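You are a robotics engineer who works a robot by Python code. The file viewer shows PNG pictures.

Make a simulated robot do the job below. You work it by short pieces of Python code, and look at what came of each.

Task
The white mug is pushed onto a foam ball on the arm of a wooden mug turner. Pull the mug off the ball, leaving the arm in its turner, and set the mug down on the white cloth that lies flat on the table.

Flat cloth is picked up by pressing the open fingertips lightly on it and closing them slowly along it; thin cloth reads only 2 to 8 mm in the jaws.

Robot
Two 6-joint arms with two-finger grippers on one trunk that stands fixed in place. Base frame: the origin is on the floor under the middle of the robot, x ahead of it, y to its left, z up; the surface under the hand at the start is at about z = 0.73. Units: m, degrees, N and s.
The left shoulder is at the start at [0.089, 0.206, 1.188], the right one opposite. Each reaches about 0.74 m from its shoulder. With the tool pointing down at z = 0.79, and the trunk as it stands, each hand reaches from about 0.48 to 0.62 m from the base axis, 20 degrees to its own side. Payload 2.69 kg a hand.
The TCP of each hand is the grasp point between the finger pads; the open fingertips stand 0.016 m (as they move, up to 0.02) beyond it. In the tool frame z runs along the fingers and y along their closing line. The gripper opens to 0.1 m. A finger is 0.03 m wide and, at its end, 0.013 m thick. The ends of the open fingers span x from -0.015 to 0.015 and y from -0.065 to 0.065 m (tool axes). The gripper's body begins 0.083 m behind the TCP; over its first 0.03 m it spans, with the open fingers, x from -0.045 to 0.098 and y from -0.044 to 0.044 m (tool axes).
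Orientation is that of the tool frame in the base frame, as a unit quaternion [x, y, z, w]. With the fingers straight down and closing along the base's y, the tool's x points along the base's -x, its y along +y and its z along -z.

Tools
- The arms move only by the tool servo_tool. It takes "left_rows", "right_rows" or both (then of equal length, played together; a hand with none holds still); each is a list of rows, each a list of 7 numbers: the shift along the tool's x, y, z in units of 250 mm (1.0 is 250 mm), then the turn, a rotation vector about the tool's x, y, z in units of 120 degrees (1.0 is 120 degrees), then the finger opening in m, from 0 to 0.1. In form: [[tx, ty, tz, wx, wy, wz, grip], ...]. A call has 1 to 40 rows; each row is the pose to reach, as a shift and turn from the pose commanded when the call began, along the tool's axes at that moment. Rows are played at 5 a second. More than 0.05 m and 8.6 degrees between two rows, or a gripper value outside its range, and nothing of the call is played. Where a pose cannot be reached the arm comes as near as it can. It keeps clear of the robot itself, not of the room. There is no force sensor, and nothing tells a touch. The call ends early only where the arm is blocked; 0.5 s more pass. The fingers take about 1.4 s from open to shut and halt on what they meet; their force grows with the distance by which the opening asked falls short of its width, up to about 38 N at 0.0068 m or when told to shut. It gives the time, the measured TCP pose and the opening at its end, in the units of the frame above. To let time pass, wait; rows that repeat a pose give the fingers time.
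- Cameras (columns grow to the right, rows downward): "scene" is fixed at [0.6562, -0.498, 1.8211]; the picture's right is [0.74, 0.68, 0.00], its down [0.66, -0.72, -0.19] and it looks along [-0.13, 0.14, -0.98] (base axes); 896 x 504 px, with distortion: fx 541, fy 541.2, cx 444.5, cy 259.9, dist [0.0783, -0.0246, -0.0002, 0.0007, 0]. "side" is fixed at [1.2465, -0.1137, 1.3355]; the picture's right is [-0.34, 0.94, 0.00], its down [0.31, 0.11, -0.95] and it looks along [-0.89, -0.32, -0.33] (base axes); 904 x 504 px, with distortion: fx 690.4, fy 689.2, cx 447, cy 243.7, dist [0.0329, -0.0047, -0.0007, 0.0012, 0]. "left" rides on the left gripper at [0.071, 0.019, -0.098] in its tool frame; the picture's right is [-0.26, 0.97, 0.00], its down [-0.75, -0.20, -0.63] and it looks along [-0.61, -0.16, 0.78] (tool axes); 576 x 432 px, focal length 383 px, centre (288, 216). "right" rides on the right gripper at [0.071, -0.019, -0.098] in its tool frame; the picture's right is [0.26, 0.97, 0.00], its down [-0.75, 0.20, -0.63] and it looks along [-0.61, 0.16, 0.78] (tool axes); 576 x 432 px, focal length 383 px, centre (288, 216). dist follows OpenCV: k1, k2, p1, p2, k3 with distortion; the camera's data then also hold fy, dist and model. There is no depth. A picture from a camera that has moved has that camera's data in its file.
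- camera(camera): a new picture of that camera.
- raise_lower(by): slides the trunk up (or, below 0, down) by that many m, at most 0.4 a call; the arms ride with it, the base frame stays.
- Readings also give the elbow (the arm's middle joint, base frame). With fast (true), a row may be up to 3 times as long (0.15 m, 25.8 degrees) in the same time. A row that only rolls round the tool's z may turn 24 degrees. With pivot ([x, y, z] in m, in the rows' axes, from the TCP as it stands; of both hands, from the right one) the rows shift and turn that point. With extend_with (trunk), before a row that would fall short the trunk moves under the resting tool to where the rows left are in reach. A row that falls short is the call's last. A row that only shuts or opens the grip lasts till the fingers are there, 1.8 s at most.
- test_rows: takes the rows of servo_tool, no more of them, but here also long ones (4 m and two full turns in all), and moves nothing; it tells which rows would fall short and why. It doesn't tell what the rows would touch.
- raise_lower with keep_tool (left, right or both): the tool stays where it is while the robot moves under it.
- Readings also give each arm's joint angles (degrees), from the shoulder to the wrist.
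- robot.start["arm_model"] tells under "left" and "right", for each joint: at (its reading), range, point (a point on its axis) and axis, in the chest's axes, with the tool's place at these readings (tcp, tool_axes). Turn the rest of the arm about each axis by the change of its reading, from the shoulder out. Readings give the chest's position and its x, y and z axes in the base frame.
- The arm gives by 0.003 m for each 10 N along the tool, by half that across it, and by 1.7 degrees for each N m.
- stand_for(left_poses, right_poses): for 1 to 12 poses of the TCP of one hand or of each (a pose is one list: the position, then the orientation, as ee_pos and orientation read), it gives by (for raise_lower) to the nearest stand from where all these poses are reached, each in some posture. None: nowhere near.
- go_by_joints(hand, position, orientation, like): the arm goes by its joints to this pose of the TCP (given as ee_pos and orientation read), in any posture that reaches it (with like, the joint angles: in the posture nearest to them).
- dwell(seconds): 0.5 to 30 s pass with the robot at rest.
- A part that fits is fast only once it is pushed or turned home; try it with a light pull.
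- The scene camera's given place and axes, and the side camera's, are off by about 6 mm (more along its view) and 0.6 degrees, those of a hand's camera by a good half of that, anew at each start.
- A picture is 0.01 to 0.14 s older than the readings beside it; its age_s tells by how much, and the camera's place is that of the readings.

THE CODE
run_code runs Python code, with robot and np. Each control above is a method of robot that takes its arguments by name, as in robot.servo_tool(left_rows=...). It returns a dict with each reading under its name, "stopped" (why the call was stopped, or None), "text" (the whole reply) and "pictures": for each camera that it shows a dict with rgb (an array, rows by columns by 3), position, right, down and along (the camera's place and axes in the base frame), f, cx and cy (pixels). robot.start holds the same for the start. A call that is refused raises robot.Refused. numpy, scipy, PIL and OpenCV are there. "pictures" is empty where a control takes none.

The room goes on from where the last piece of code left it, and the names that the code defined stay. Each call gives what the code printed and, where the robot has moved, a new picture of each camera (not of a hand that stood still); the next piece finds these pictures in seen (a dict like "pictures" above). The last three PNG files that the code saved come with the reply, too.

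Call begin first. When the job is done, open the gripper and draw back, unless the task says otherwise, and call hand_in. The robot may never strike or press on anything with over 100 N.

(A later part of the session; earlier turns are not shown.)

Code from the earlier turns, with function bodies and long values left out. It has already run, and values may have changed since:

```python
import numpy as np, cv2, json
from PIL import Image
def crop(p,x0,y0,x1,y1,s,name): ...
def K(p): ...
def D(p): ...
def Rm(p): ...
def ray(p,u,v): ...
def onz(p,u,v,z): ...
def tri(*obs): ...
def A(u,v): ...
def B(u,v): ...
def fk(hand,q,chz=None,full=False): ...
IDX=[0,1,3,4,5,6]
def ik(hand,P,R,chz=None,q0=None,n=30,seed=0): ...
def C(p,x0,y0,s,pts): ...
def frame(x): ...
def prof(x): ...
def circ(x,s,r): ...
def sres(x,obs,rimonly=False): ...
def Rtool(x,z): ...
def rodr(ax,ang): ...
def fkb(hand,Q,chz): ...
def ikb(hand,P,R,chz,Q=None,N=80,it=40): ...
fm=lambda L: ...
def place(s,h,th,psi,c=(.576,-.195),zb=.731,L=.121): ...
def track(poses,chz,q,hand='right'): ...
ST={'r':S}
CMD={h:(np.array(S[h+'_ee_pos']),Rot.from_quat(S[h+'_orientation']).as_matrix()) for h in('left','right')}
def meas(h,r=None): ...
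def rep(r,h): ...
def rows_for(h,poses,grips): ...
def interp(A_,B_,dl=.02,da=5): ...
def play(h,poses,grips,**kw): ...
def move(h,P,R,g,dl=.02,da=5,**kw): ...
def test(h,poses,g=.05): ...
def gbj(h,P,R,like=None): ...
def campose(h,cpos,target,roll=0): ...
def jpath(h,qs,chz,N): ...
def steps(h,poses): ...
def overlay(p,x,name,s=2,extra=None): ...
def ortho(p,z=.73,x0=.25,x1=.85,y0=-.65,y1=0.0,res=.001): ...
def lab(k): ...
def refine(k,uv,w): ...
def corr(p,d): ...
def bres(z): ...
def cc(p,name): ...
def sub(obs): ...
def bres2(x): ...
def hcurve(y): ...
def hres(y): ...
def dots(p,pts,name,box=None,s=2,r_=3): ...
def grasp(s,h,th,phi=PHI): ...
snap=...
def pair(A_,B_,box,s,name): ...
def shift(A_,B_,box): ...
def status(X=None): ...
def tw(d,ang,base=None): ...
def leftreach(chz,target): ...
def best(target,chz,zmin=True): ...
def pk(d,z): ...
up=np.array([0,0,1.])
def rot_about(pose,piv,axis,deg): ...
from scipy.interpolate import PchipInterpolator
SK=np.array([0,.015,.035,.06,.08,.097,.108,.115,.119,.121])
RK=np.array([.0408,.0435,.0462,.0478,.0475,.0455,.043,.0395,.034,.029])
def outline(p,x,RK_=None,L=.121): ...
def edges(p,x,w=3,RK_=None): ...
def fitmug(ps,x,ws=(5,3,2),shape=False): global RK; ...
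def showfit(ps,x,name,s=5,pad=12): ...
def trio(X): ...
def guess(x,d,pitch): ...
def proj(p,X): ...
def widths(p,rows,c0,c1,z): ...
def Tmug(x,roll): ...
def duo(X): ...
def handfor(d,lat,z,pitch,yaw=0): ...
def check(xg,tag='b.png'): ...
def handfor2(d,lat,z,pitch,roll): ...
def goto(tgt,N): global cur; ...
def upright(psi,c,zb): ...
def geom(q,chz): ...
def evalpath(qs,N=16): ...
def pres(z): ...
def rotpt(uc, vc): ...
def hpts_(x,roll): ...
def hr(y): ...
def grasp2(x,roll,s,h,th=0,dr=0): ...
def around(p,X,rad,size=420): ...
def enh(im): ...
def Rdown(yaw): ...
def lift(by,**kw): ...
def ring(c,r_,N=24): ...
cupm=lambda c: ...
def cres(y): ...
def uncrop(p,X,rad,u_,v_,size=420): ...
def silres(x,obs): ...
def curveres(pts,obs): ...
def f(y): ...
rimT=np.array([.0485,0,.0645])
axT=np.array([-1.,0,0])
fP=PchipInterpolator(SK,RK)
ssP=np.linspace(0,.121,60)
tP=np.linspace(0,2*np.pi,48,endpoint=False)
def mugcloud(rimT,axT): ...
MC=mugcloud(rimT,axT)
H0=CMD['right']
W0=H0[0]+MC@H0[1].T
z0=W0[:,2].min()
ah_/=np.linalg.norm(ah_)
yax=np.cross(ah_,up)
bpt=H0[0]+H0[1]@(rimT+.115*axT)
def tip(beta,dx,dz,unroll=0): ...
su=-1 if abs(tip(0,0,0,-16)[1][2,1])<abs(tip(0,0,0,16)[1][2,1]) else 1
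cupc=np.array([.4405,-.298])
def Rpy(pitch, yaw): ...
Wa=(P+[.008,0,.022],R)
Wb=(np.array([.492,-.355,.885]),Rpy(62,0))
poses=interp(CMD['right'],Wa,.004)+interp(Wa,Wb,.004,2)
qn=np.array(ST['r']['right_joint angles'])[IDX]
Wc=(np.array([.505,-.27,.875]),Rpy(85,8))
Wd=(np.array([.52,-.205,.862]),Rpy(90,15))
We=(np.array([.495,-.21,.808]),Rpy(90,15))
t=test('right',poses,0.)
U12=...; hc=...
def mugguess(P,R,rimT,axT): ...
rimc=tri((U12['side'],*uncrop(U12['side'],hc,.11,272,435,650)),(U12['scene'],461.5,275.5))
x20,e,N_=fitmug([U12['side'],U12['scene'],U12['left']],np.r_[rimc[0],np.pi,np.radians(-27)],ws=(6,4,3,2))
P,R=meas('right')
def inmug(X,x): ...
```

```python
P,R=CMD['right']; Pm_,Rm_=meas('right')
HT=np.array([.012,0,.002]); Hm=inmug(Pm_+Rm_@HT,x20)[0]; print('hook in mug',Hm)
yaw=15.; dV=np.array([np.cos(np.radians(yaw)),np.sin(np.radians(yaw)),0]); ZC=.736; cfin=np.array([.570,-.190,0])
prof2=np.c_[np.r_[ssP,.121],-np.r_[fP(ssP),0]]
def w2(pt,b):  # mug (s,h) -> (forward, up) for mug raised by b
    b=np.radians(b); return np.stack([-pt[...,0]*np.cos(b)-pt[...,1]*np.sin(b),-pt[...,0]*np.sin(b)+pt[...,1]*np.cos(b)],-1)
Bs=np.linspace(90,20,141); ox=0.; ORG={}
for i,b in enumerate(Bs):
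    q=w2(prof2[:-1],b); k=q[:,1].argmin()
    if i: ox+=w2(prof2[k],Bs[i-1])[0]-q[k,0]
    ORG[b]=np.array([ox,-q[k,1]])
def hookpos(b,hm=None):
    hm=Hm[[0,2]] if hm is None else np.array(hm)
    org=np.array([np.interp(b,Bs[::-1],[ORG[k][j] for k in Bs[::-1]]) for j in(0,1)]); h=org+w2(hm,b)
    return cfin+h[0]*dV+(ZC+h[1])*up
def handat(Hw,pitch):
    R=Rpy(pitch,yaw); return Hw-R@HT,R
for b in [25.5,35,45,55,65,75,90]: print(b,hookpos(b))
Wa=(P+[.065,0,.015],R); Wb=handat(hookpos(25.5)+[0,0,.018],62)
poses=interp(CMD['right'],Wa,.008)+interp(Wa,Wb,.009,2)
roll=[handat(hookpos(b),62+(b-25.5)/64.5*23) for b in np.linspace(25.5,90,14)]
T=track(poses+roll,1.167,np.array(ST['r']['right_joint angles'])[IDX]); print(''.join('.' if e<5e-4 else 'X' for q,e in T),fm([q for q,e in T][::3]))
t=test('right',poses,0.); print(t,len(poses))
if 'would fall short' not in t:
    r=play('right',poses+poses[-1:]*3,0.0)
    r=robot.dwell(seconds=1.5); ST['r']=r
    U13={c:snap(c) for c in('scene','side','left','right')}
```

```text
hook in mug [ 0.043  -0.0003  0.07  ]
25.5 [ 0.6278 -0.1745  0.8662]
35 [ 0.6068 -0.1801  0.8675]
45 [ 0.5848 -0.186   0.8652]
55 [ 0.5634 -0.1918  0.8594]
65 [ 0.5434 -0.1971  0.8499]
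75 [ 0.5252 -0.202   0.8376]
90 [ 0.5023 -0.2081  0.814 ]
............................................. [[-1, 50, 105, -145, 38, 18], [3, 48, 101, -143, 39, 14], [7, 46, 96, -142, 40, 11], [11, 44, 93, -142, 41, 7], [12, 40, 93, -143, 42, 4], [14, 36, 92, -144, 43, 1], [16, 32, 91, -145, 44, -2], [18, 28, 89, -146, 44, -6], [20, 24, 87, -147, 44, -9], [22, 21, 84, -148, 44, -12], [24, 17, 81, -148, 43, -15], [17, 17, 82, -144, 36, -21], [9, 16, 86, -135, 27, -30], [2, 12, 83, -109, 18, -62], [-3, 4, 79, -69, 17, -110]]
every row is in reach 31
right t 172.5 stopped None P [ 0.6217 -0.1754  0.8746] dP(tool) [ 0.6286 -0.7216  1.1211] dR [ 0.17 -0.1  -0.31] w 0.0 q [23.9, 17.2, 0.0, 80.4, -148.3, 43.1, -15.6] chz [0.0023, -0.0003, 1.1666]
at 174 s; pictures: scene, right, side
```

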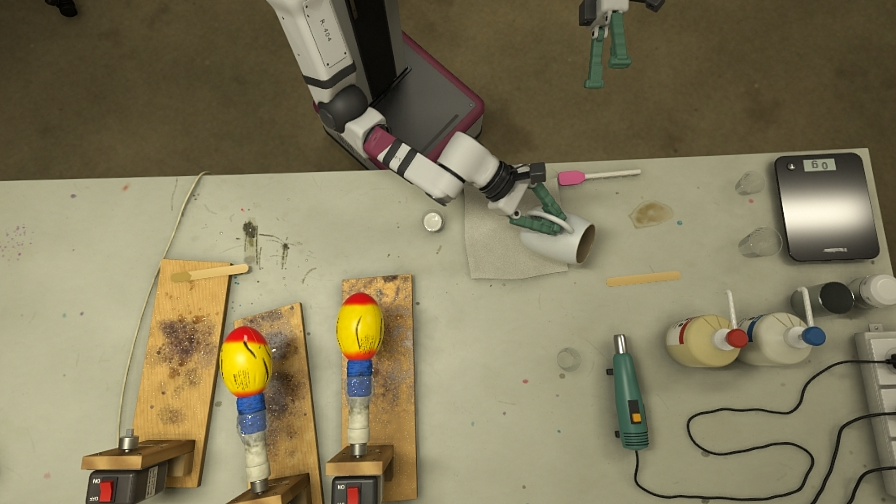

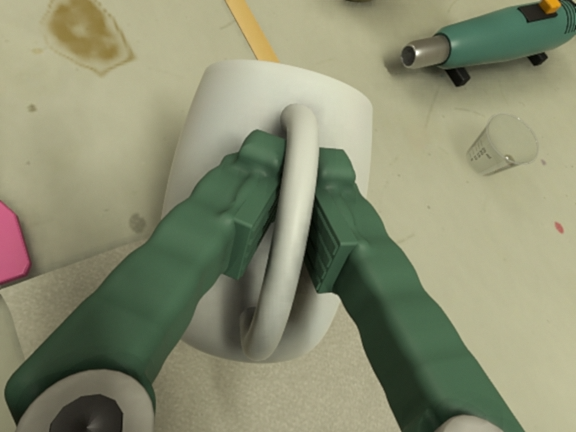

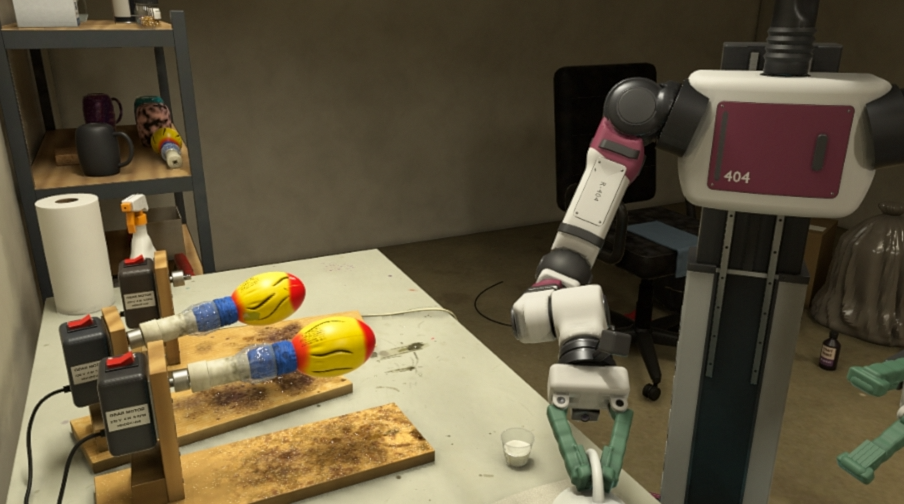

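```python
def leftview(X,name): Image.fromarray(np.ascontiguousarray(np.rot90(cv2.resize(np.asarray(X['left']['rgb'])[10:330,90:420],None,fx=3,fy=3,interpolation=cv2.INTER_CUBIC)))).save(name)
leftview(U13,'a.png')
def pitchof(b): return 62+(b-25.5)/64.5*22
def at(b,dz=-.002,df=0): return handat(hookpos(b)+dz*up+df*dV,pitchof(b))
poses=interp(CMD['right'],at(25.5),.003)+[at(25.5)]+[at(b) for b in np.linspace(25.5,45,12)[1:]]
t=test('right',poses,0.); print(t,len(poses))
r=play('right',poses+poses[-1:]*2,0.0)
U14={c:snap(c) for c in('scene','side','left','right')}
leftview(U14,'b.png')
```

```text
every row is in reach 19
right t 178.3 stopped None P [ 0.5796 -0.1873  0.8521] dP(tool) [-0.2346 -0.1233  1.0653] dR [ 0.25 -0.24  0.17] w 0.0 q [12.4, 16.6, 0.0, 84.8, -139.5, 31.2, -25.4] chz [0.0018, -0.0001, 1.1666]
at 178 s; pictures: scene, right, side, a.png, b.png
```

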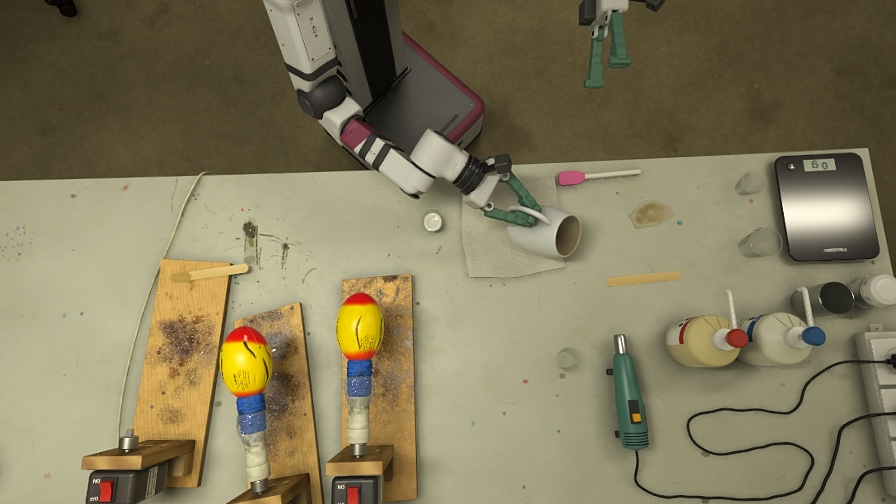

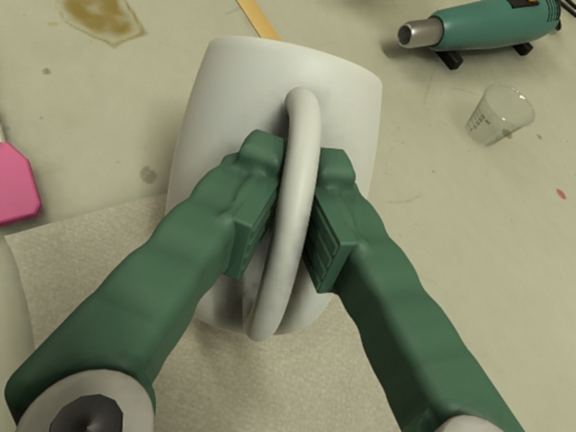

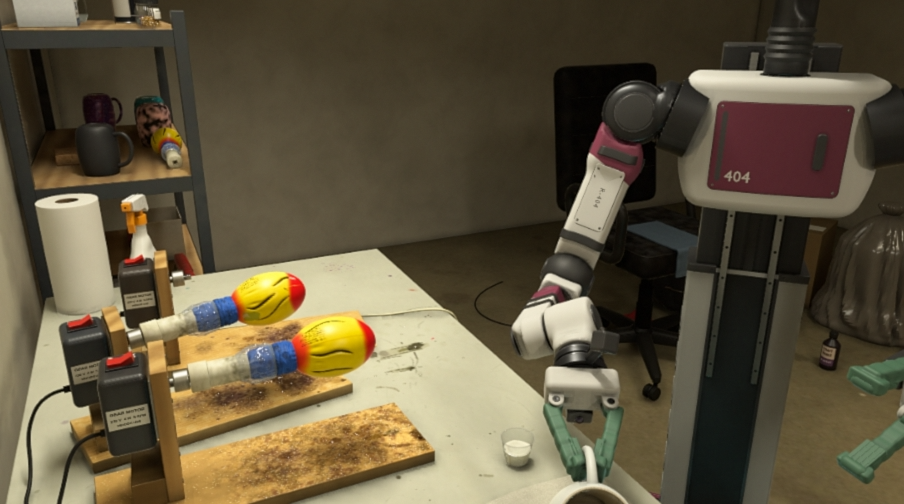

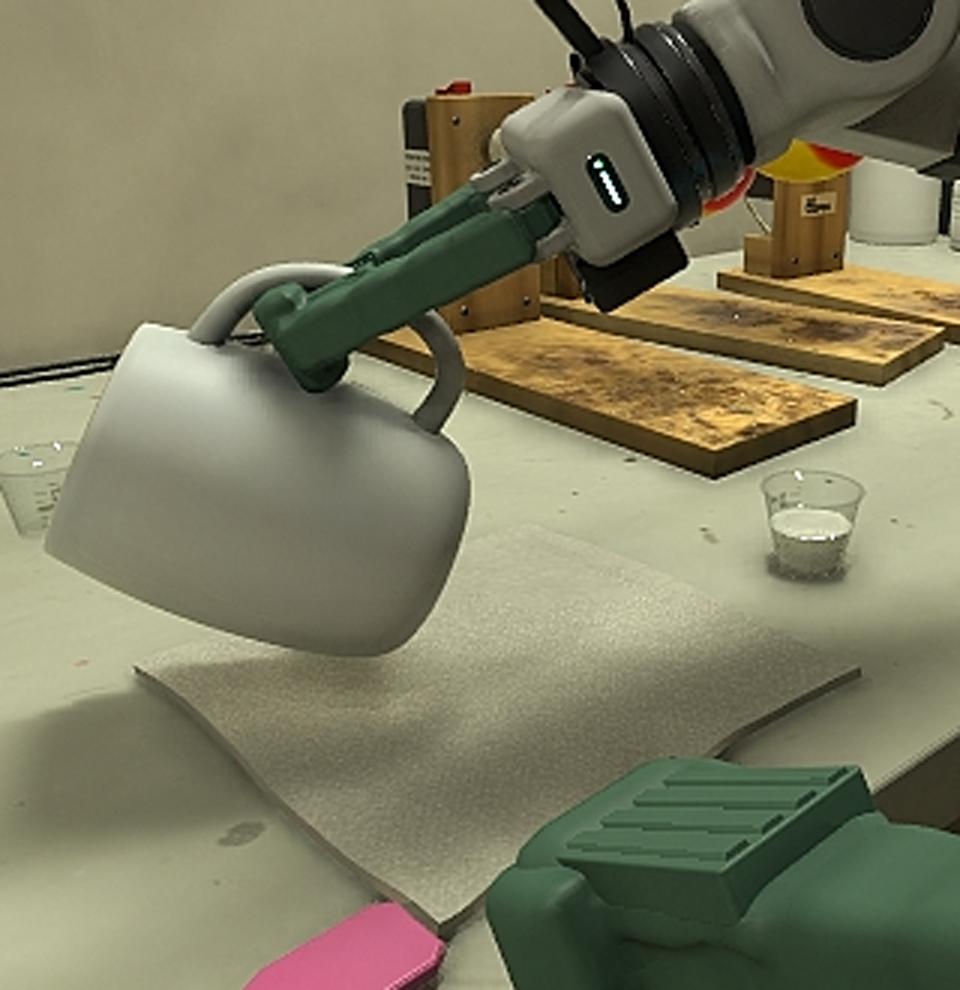

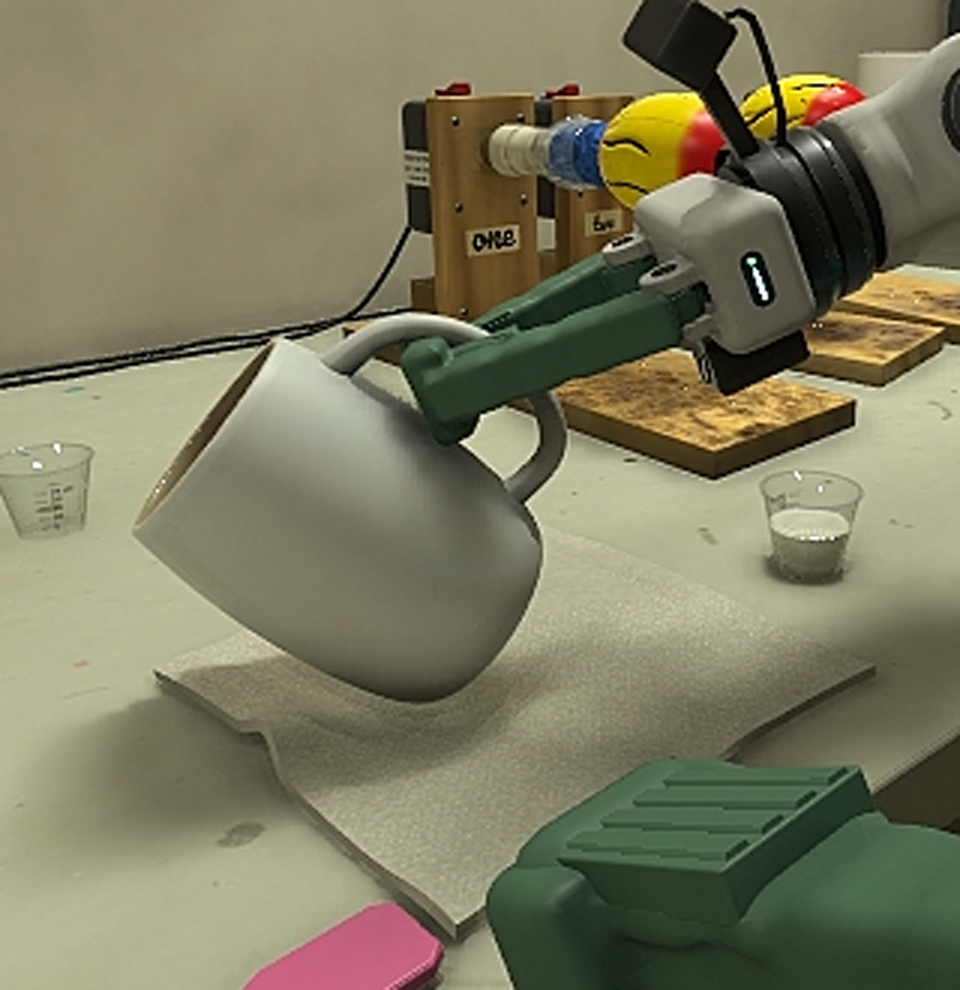

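```python
import inspect
print(dV,up,HT,Hm,cfin,ZC)
U15={c:snap(c) for c in ['scene','side','left','right']}
leftview(U15,'lv.png')
```

```text
[0.9659 0.2588 0.    ] [0. 0. 1.] [0.012 0.    0.002] [ 0.043  -0.0003  0.07  ] [ 0.57 -0.19  0.  ] 0.736
at 178 s; pictures: lv.png
```

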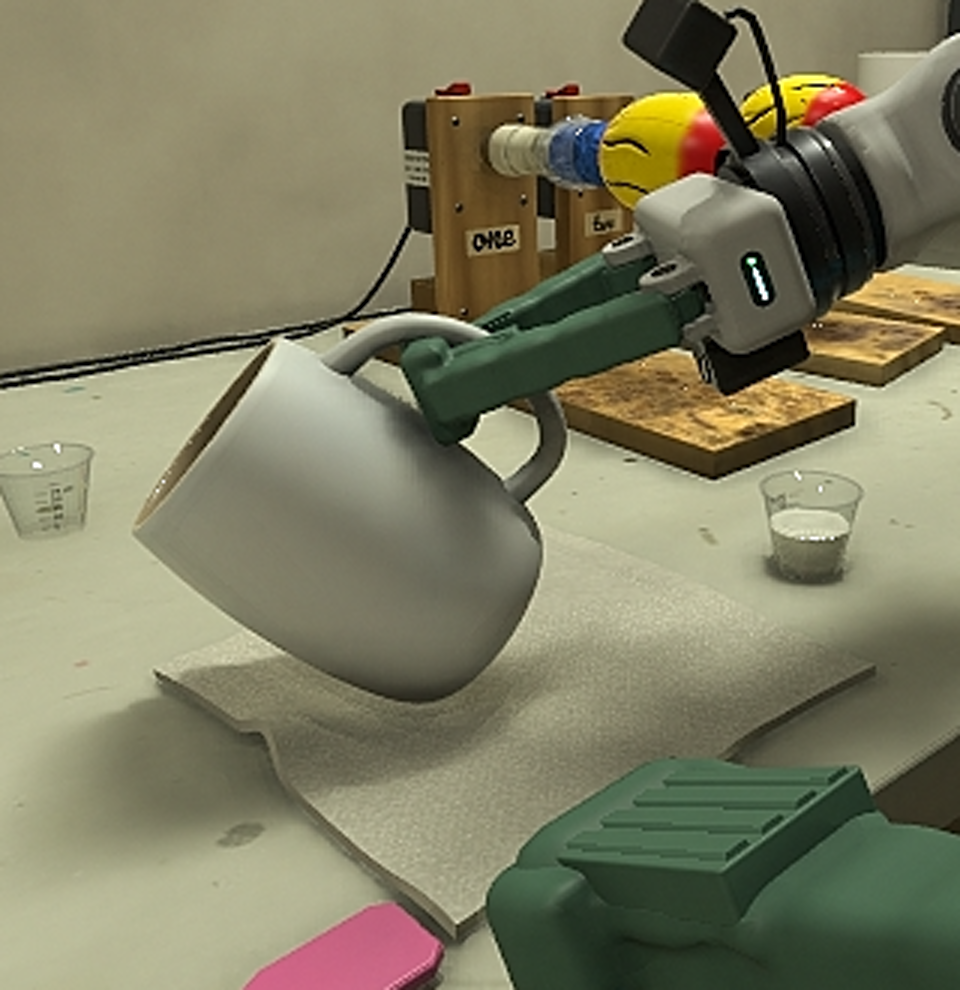

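```python
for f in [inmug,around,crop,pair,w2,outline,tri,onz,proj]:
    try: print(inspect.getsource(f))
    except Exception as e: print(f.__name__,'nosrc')
print(Bs,ORG)
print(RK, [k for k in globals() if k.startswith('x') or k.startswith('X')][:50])
Image.fromarray(np.asarray(U15['scene']['rgb'])).resize((1792,1008),Image.BICUBIC).save('sc.png')
Image.fromarray(np.asarray(U15['side']['rgb'])).resize((1808,1008),Image.BICUBIC).save('sd.png')
Image.fromarray(np.asarray(U15['right']['rgb'])).resize((1152,864),Image.BICUBIC).save('rt.png')
```

```text
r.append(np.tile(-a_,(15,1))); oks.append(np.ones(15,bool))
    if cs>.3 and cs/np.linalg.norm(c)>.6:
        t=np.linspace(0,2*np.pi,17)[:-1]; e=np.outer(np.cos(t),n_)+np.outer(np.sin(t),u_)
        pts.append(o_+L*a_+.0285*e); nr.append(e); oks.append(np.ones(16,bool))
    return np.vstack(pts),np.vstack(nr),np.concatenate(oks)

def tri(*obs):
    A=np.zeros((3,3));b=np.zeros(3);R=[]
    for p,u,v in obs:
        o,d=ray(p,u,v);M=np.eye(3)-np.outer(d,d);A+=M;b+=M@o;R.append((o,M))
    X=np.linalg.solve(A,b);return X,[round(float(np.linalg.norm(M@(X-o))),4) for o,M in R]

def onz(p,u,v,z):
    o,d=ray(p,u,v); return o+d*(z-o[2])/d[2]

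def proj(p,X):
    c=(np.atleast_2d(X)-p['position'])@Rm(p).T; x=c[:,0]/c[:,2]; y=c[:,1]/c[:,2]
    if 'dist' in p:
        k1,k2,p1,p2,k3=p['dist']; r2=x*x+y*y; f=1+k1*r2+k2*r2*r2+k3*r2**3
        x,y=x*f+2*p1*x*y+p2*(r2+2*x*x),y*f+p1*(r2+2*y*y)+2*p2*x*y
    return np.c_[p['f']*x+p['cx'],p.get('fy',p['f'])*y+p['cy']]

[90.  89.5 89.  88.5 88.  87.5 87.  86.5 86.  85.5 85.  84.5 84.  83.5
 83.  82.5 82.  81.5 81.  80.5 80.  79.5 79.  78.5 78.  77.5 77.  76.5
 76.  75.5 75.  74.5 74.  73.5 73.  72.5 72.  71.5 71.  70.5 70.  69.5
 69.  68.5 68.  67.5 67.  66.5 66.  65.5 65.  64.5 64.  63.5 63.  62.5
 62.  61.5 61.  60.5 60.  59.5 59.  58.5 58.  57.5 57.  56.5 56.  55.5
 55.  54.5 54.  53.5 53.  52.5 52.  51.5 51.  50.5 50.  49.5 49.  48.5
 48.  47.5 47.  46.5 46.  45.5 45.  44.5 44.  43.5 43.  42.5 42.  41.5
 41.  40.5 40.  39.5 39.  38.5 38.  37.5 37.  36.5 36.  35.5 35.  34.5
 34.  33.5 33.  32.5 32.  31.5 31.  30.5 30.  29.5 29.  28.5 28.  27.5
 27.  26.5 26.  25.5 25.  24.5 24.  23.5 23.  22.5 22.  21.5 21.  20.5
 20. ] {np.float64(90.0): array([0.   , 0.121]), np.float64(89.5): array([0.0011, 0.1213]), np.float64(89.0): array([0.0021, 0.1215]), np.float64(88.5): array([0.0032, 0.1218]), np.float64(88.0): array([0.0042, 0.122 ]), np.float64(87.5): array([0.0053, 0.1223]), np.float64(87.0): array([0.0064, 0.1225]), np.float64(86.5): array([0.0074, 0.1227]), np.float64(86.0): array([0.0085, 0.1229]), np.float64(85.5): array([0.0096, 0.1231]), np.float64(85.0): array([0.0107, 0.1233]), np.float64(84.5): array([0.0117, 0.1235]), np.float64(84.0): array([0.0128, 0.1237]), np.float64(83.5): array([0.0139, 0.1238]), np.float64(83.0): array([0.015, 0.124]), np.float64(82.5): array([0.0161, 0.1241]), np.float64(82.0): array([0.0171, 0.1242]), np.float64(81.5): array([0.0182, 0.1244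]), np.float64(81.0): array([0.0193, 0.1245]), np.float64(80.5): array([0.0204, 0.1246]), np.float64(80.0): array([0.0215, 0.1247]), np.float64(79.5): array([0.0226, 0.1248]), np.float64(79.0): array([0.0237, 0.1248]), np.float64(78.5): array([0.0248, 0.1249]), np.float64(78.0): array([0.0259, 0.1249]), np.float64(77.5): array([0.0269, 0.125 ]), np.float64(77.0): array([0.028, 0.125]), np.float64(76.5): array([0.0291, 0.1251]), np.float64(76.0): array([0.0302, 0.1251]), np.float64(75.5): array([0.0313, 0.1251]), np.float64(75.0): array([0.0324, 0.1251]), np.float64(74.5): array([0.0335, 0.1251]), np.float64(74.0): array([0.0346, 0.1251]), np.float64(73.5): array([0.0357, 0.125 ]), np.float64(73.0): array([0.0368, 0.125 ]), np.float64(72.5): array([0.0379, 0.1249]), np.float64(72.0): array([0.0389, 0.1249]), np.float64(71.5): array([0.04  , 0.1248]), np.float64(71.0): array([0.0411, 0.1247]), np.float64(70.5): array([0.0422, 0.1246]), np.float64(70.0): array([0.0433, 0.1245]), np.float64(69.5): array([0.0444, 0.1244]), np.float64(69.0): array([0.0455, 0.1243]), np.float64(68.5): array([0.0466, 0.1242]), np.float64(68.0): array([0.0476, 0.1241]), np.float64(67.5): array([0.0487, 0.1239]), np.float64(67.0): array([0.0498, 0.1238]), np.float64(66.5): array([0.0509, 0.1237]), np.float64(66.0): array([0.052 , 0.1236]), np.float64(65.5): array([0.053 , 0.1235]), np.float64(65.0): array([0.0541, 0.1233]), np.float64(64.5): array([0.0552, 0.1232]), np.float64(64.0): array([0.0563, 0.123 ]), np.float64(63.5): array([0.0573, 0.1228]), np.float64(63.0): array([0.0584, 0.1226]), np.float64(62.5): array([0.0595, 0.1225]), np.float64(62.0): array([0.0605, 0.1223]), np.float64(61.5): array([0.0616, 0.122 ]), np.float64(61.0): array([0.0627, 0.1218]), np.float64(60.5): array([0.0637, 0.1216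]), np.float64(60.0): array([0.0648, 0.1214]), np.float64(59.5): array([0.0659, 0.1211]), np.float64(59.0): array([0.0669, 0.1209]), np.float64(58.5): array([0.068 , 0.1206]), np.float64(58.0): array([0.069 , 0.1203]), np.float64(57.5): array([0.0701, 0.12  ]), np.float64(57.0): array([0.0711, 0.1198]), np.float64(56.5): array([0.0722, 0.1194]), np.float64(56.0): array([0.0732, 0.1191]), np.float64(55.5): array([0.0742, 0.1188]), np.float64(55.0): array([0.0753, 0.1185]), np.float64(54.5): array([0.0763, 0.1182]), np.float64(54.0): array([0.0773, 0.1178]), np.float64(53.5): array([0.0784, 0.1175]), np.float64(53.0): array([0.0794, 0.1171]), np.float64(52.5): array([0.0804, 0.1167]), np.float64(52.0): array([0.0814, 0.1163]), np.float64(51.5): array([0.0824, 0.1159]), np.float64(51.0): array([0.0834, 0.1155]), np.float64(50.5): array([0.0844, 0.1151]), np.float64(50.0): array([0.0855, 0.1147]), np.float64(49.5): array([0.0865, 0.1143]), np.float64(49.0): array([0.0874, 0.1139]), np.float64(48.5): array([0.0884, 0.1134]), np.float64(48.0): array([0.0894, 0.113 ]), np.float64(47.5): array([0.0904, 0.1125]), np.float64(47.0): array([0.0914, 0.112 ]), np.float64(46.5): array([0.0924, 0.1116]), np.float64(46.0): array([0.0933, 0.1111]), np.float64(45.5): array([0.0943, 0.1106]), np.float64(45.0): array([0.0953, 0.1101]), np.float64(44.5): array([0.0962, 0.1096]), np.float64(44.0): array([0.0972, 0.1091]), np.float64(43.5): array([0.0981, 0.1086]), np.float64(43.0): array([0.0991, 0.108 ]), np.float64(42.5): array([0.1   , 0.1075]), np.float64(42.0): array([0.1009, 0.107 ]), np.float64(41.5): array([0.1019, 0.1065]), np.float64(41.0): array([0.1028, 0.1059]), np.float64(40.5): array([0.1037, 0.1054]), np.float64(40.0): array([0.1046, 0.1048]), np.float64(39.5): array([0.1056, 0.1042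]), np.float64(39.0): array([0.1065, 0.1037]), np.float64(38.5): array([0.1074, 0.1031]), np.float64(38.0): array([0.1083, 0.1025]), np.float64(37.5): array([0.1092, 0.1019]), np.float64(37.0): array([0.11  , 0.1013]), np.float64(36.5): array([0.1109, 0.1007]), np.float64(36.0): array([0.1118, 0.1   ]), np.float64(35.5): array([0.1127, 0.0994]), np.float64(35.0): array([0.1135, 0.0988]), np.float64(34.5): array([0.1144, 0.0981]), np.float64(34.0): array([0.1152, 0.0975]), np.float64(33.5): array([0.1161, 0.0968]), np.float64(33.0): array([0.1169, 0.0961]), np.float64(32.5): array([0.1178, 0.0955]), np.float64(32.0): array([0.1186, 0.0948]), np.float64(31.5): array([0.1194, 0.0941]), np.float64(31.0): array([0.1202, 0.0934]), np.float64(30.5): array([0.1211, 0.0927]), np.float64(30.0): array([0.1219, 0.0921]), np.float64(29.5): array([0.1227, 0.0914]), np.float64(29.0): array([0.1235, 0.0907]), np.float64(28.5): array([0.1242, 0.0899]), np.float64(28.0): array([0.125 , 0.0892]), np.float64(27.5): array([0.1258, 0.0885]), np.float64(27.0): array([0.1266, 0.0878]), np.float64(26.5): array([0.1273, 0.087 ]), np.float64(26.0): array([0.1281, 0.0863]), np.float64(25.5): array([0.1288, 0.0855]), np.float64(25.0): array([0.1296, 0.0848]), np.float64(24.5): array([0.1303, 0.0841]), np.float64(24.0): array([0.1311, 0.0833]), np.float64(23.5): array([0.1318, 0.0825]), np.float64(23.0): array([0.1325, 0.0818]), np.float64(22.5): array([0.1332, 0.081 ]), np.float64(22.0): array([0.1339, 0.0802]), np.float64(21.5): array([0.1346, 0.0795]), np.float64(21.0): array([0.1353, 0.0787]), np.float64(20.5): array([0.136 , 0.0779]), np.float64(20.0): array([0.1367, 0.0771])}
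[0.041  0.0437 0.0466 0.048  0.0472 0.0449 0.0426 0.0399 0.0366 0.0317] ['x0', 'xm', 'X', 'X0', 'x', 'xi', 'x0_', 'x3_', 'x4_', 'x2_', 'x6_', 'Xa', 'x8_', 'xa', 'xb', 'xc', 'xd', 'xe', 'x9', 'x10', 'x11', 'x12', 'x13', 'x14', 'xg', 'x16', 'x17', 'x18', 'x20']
at 178 s; pictures: sc.png, sd.png, rt.png
```

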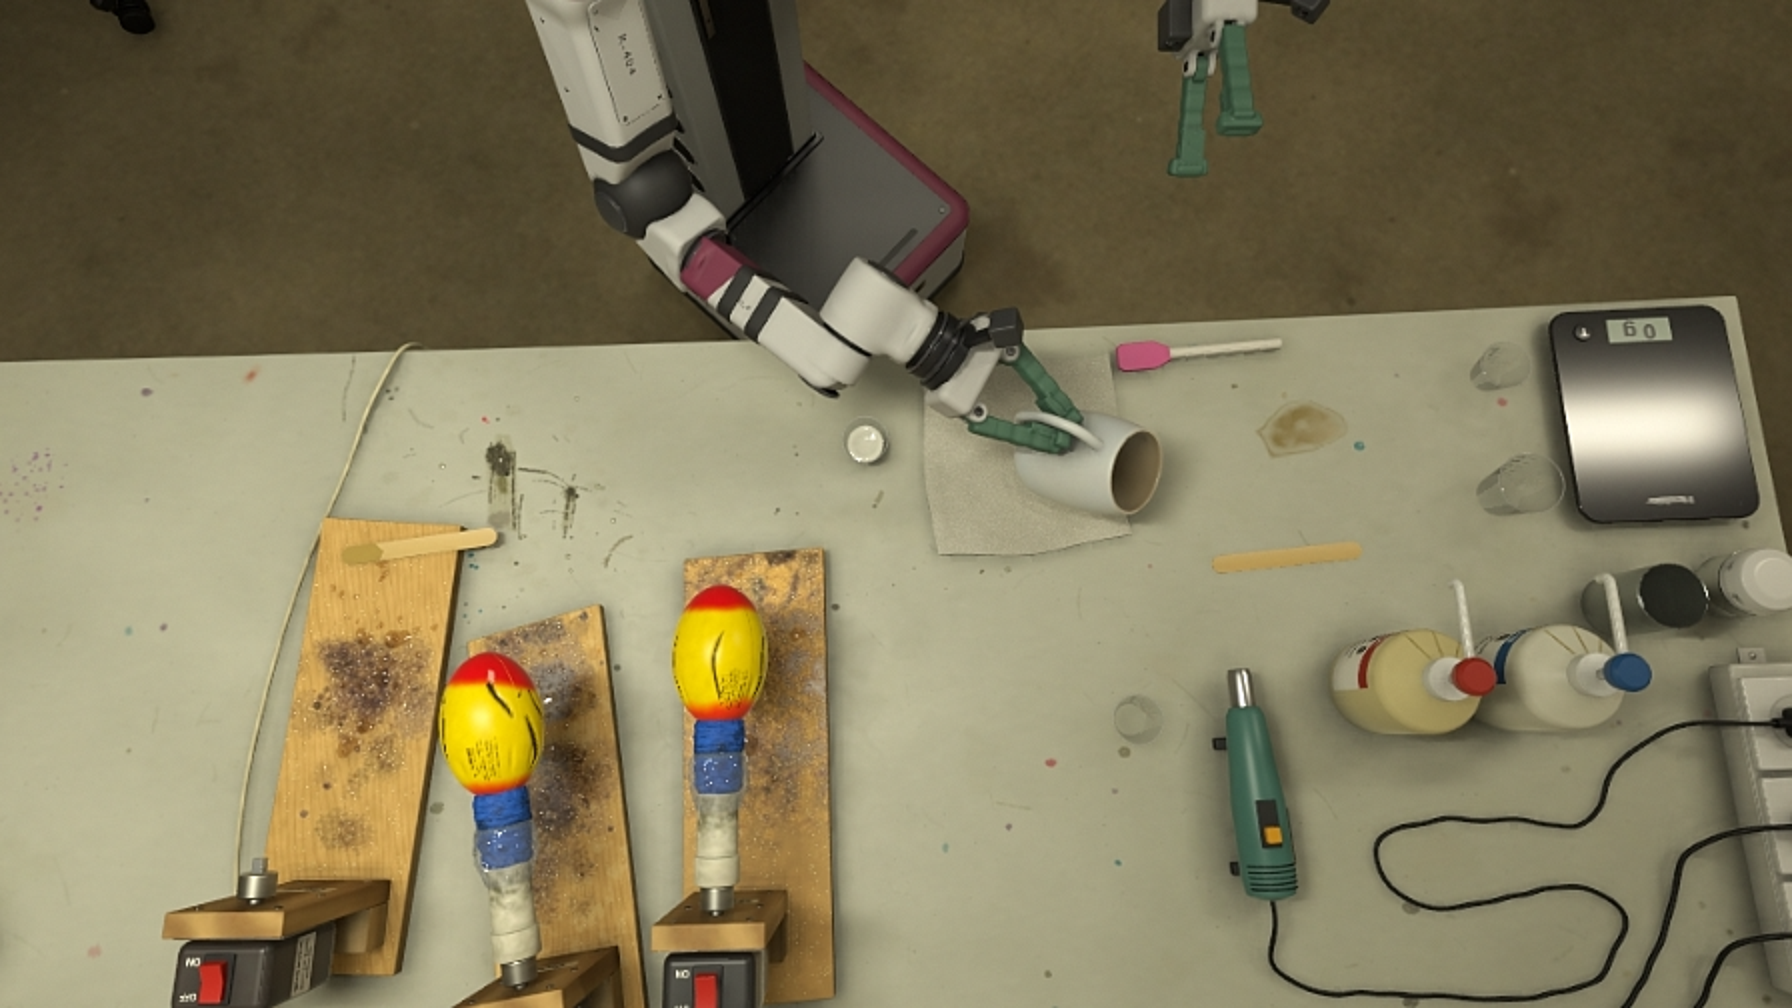

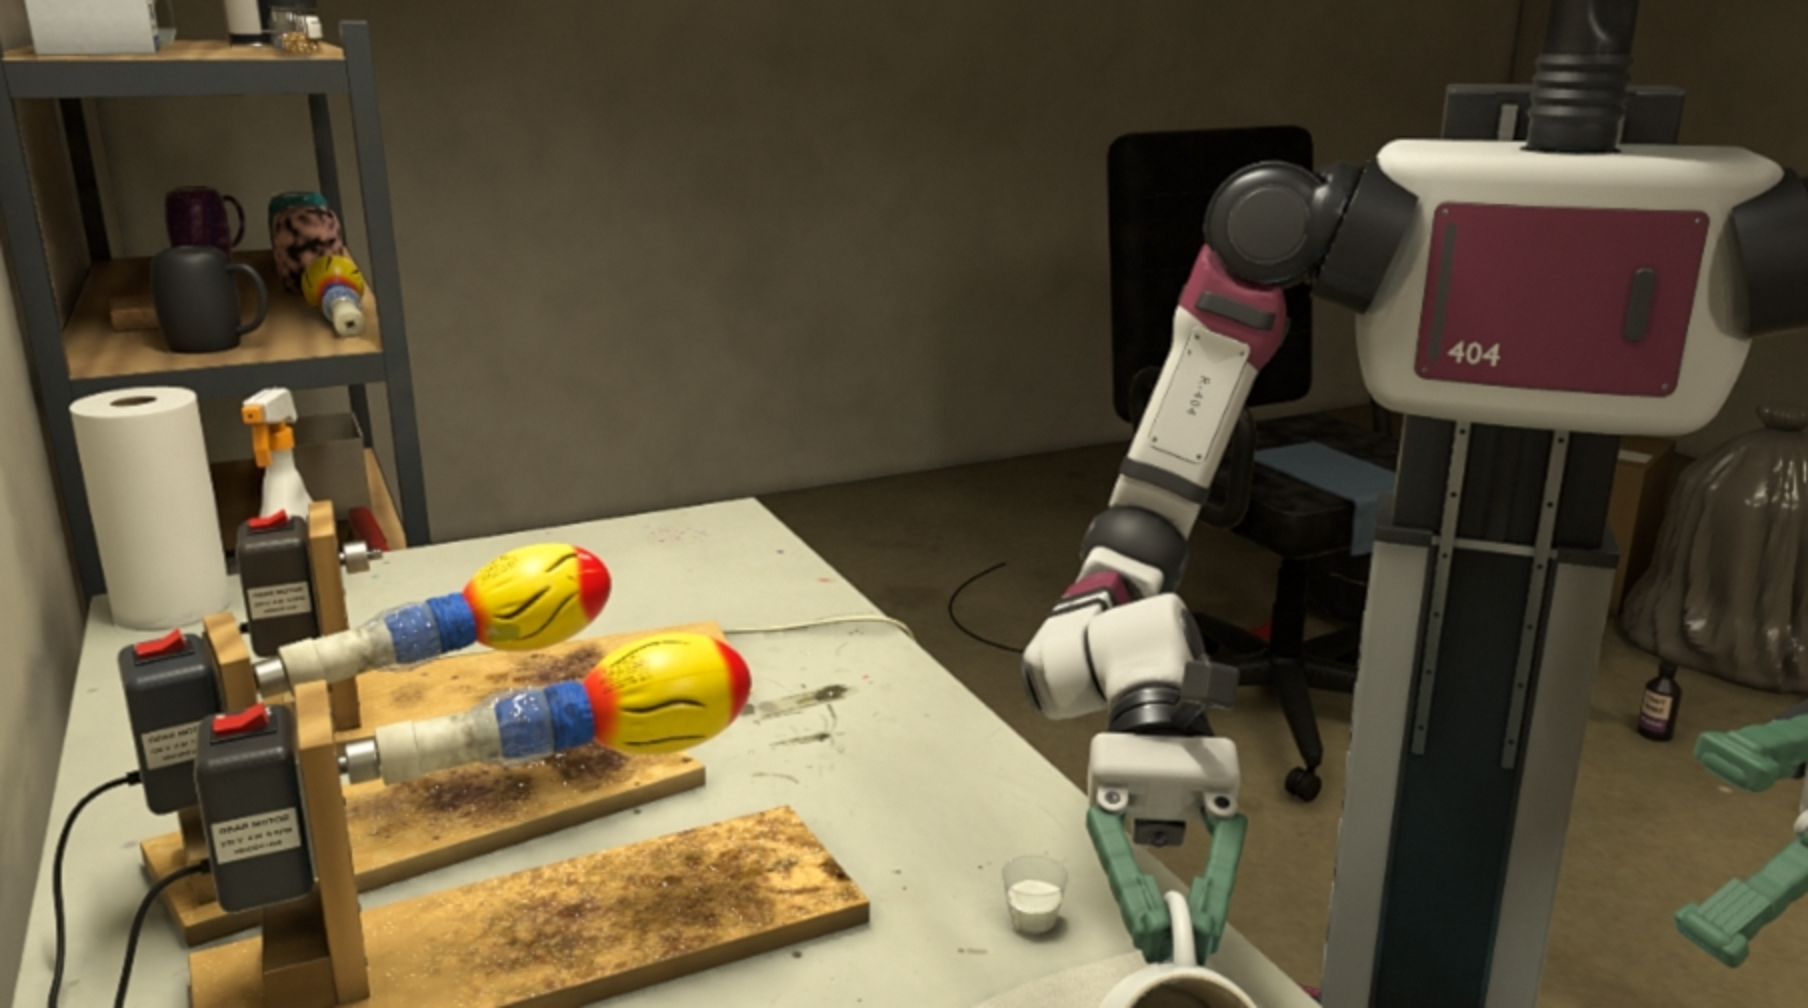

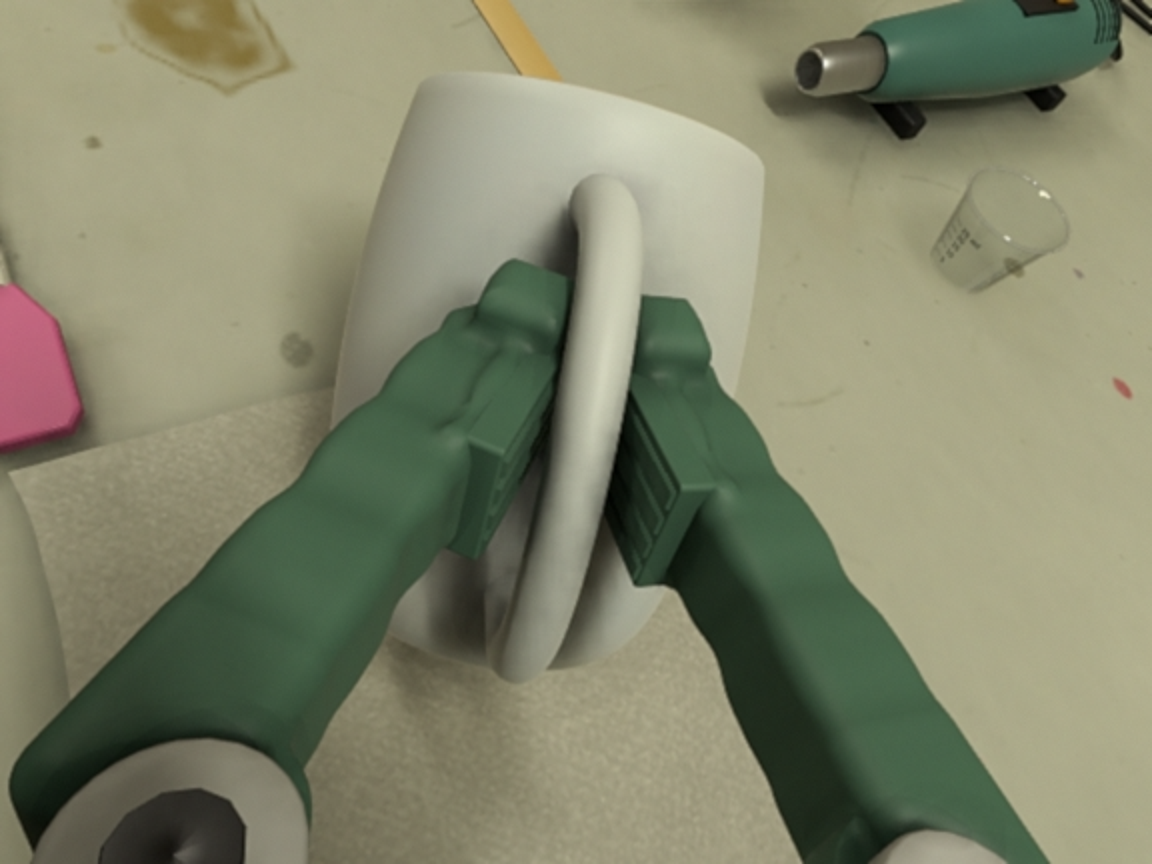

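```python
print(x20)
b0=39
o=ORG[np.float64(b0)]
x0=np.r_[cfin+(o[0]-.005)*dV+(ZC+o[1])*up, x20[3], x20[4]]
print(x0)
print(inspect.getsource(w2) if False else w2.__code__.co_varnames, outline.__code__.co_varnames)
for nm in ['mugR','Rmug','mugframe','frame']:
    if nm in globals(): print(nm, globals()[nm])
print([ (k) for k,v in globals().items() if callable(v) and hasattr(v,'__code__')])
```

```text
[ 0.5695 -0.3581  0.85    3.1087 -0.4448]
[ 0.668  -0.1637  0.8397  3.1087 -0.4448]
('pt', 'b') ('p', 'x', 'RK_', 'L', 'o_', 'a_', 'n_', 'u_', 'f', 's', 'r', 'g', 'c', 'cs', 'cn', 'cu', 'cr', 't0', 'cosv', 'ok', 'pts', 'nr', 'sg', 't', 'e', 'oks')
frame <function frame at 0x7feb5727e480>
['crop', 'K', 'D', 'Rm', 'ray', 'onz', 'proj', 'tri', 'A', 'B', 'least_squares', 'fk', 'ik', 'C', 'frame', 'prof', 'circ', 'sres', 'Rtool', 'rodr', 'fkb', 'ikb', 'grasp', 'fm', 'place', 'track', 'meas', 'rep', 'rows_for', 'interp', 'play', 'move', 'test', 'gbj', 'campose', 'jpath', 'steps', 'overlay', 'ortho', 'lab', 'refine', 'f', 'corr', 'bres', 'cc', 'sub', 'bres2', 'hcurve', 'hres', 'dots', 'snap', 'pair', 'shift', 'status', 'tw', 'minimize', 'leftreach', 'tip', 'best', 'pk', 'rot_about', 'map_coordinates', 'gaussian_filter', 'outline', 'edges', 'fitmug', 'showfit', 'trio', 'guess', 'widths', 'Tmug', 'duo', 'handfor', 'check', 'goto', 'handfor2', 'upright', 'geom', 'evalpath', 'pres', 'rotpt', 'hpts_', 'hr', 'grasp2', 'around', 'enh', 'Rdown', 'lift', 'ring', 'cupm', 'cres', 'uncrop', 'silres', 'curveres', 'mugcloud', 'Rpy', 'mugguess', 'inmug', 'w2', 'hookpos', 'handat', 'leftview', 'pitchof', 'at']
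at 178 s; pictures: none, as the robot has not moved
```

```python
x0=np.r_[x0[:3],np.radians(195),-np.radians(39)]
ps=[U15['scene'],U15['left'],U15['right']]
x21,e,n=fitmug(ps,x0,ws=(8,5,3,2))
print(x21,np.degrees(x21[3:]),e,n)
showfit(ps,x21,'fit.png')
def mugstate(x):
    b=-np.degrees(x[4]); a=np.array([np.cos(x[4])*np.cos(x[3]),np.cos(x[4])*np.sin(x[3]),np.sin(x[4])])
    bb=np.clip(round(b*2)/2,20,90); o=ORG[np.float64(bb)]
    d=-np.array([np.cos(x[3]),np.sin(x[3]),0])
    print('b %.1f yaw %.1f  final centre if rolled'%(b,np.degrees(x[3])-180),(x[:3]-o[0]*d)[:2],' contact z %.4f'%(x[2]-o[1]),' base centre',x[:3]+.121*a)
mugstate(x21)
P,R=meas('right'); print(P,R, P+R@HT)
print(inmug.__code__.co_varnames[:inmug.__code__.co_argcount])
```

```text
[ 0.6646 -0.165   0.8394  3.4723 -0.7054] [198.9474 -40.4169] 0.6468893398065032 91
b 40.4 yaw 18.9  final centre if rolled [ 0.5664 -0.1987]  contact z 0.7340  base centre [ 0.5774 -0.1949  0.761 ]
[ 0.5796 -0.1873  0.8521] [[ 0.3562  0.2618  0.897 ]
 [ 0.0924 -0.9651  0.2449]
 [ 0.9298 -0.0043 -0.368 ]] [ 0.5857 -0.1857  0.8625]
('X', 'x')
at 178 s; pictures: fit.png
```

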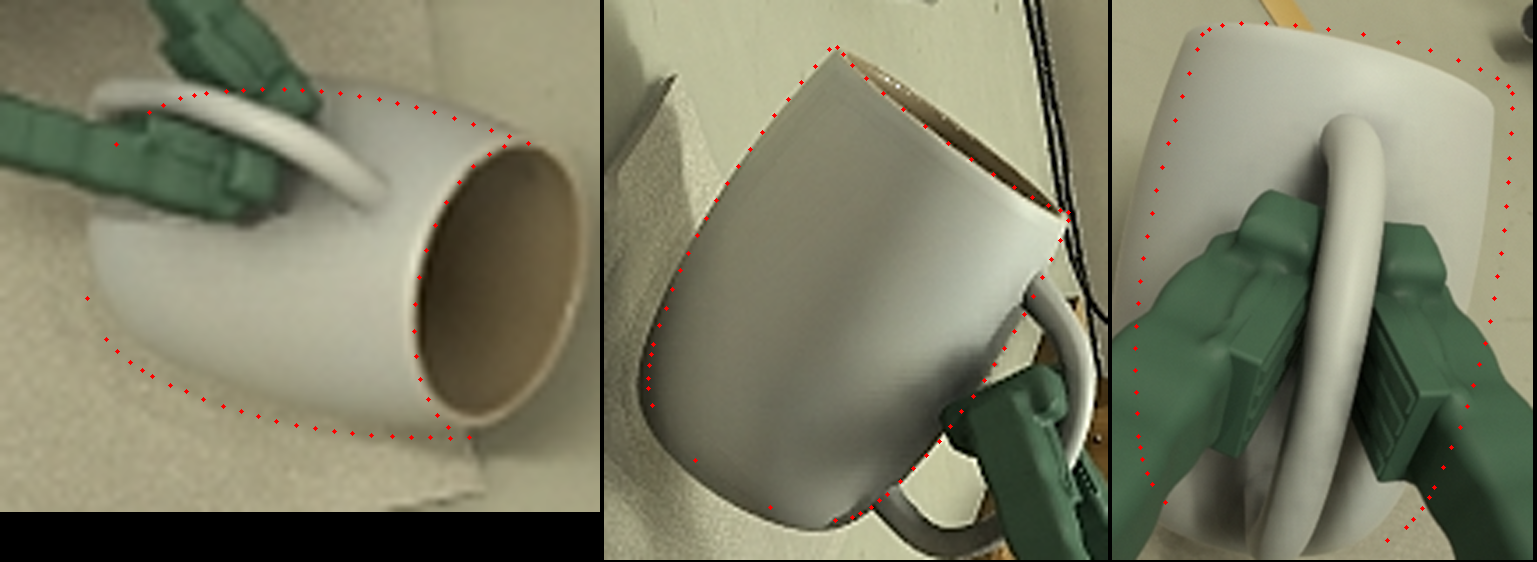

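```python
res=[]
for dy in (.003,.006,.009):
  for yw in (192,196):
    xx=np.r_[0.665,-0.165+dy,0.839,np.radians(yw),-np.radians(39)]
    r=fitmug(ps,xx,ws=(5,3,2)); res.append(r); print(r[0],np.degrees(r[0][3:]),r[1:])
x21=max(res,key=lambda r:r[2]/(r[1]+.3))[0]; showfit(ps,x21,'fit.png'); mugstate(x21)
print(inmug(P+R@HT,x21))
```

```text
[ 0.6634 -0.1627  0.8417  3.3899 -0.7053] [194.2277 -40.4101] (0.6341676807178278, 106)
[ 0.6612 -0.1626  0.8392  3.3911 -0.7117] [194.2982 -40.7775] (0.6292995347476458, 123)
[ 0.6633 -0.1627  0.8413  3.3889 -0.699 ] [194.1721 -40.0471] (0.5796665237966107, 106)
[ 0.6626 -0.1618  0.8374  3.4032 -0.6938] [194.9902 -39.7539] (0.557517126247335, 118)
[ 0.6632 -0.1626  0.8413  3.3886 -0.7   ] [194.151  -40.1068] (0.6315293415111707, 110)
[ 0.6633 -0.1626  0.8414  3.3896 -0.7032] [194.2096 -40.293 ] (0.6818984801793115, 106)
b 39.8 yaw 15.0  final centre if rolled [ 0.5615 -0.1888]  contact z 0.7326  base centre [ 0.5727 -0.1858  0.76  ]
[[0.0458 0.0032 0.0708]]
at 178 s; pictures: fit.png
```

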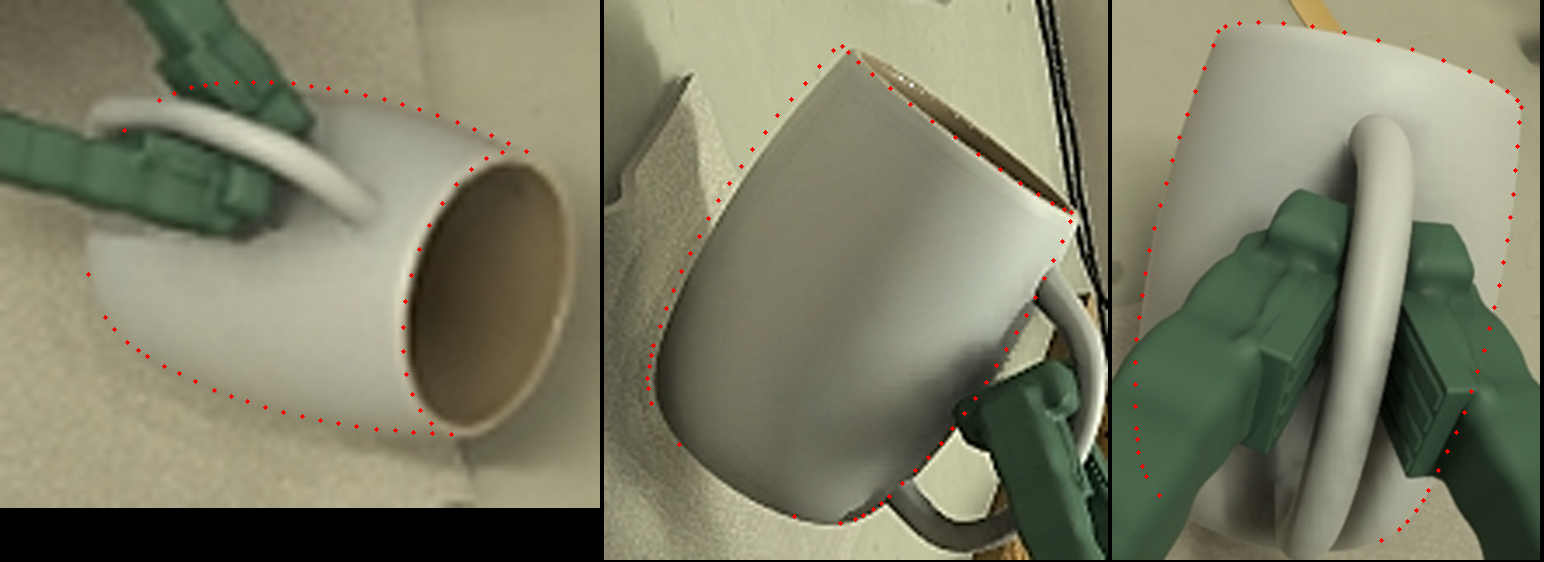

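```python
hm2=(0.0458,0.0708)
Pc,Rc=CMD['right']; Hnow=Pc+Rc@HT
p_now=pitchof(45)
def at2(b,dz=0,df=0):
    return handat(Hnow+hookpos(b,hm2)-hookpos(40,hm2)+dz*up+df*dV, p_now+(b-40)/50*(84-p_now))
for b in (40,45,50,55,60,70,80,90): print(b,at2(b)[0])
poses=[at2(b,dz=-.002*min(1,(b-40)/4)) for b in np.arange(41,52.1,1)]
print(test('right',poses,0.0))
r=play('right',poses,0.0)
U16={c:snap(c) for c in ['scene','left','right']}
leftview(U16,'lv.png')
```

```text
40 [ 0.5788 -0.1877  0.8527]
45 [ 0.5682 -0.1905  0.8507]
50 [ 0.5578 -0.1933  0.8479]
55 [ 0.5477 -0.196   0.8442]
60 [ 0.5379 -0.1986  0.8396]
70 [ 0.5196 -0.2035  0.828 ]
80 [ 0.5035 -0.2078  0.8139]
90 [ 0.49   -0.2114  0.797 ]
every row is in reach
right t 181.1 stopped None P [ 0.554  -0.1919  0.8439] dP(tool) [-0.3413 -2.3058  1.0809] dR [ 0.11 -0.16 -0.13] w 0.0 q [6.3, 15.0, 0.0, 85.5, -129.4, 24.1, -37.7] chz [0.0022, -0.0001, 1.1666]
at 181 s; pictures: scene, right, side, lv.png
```

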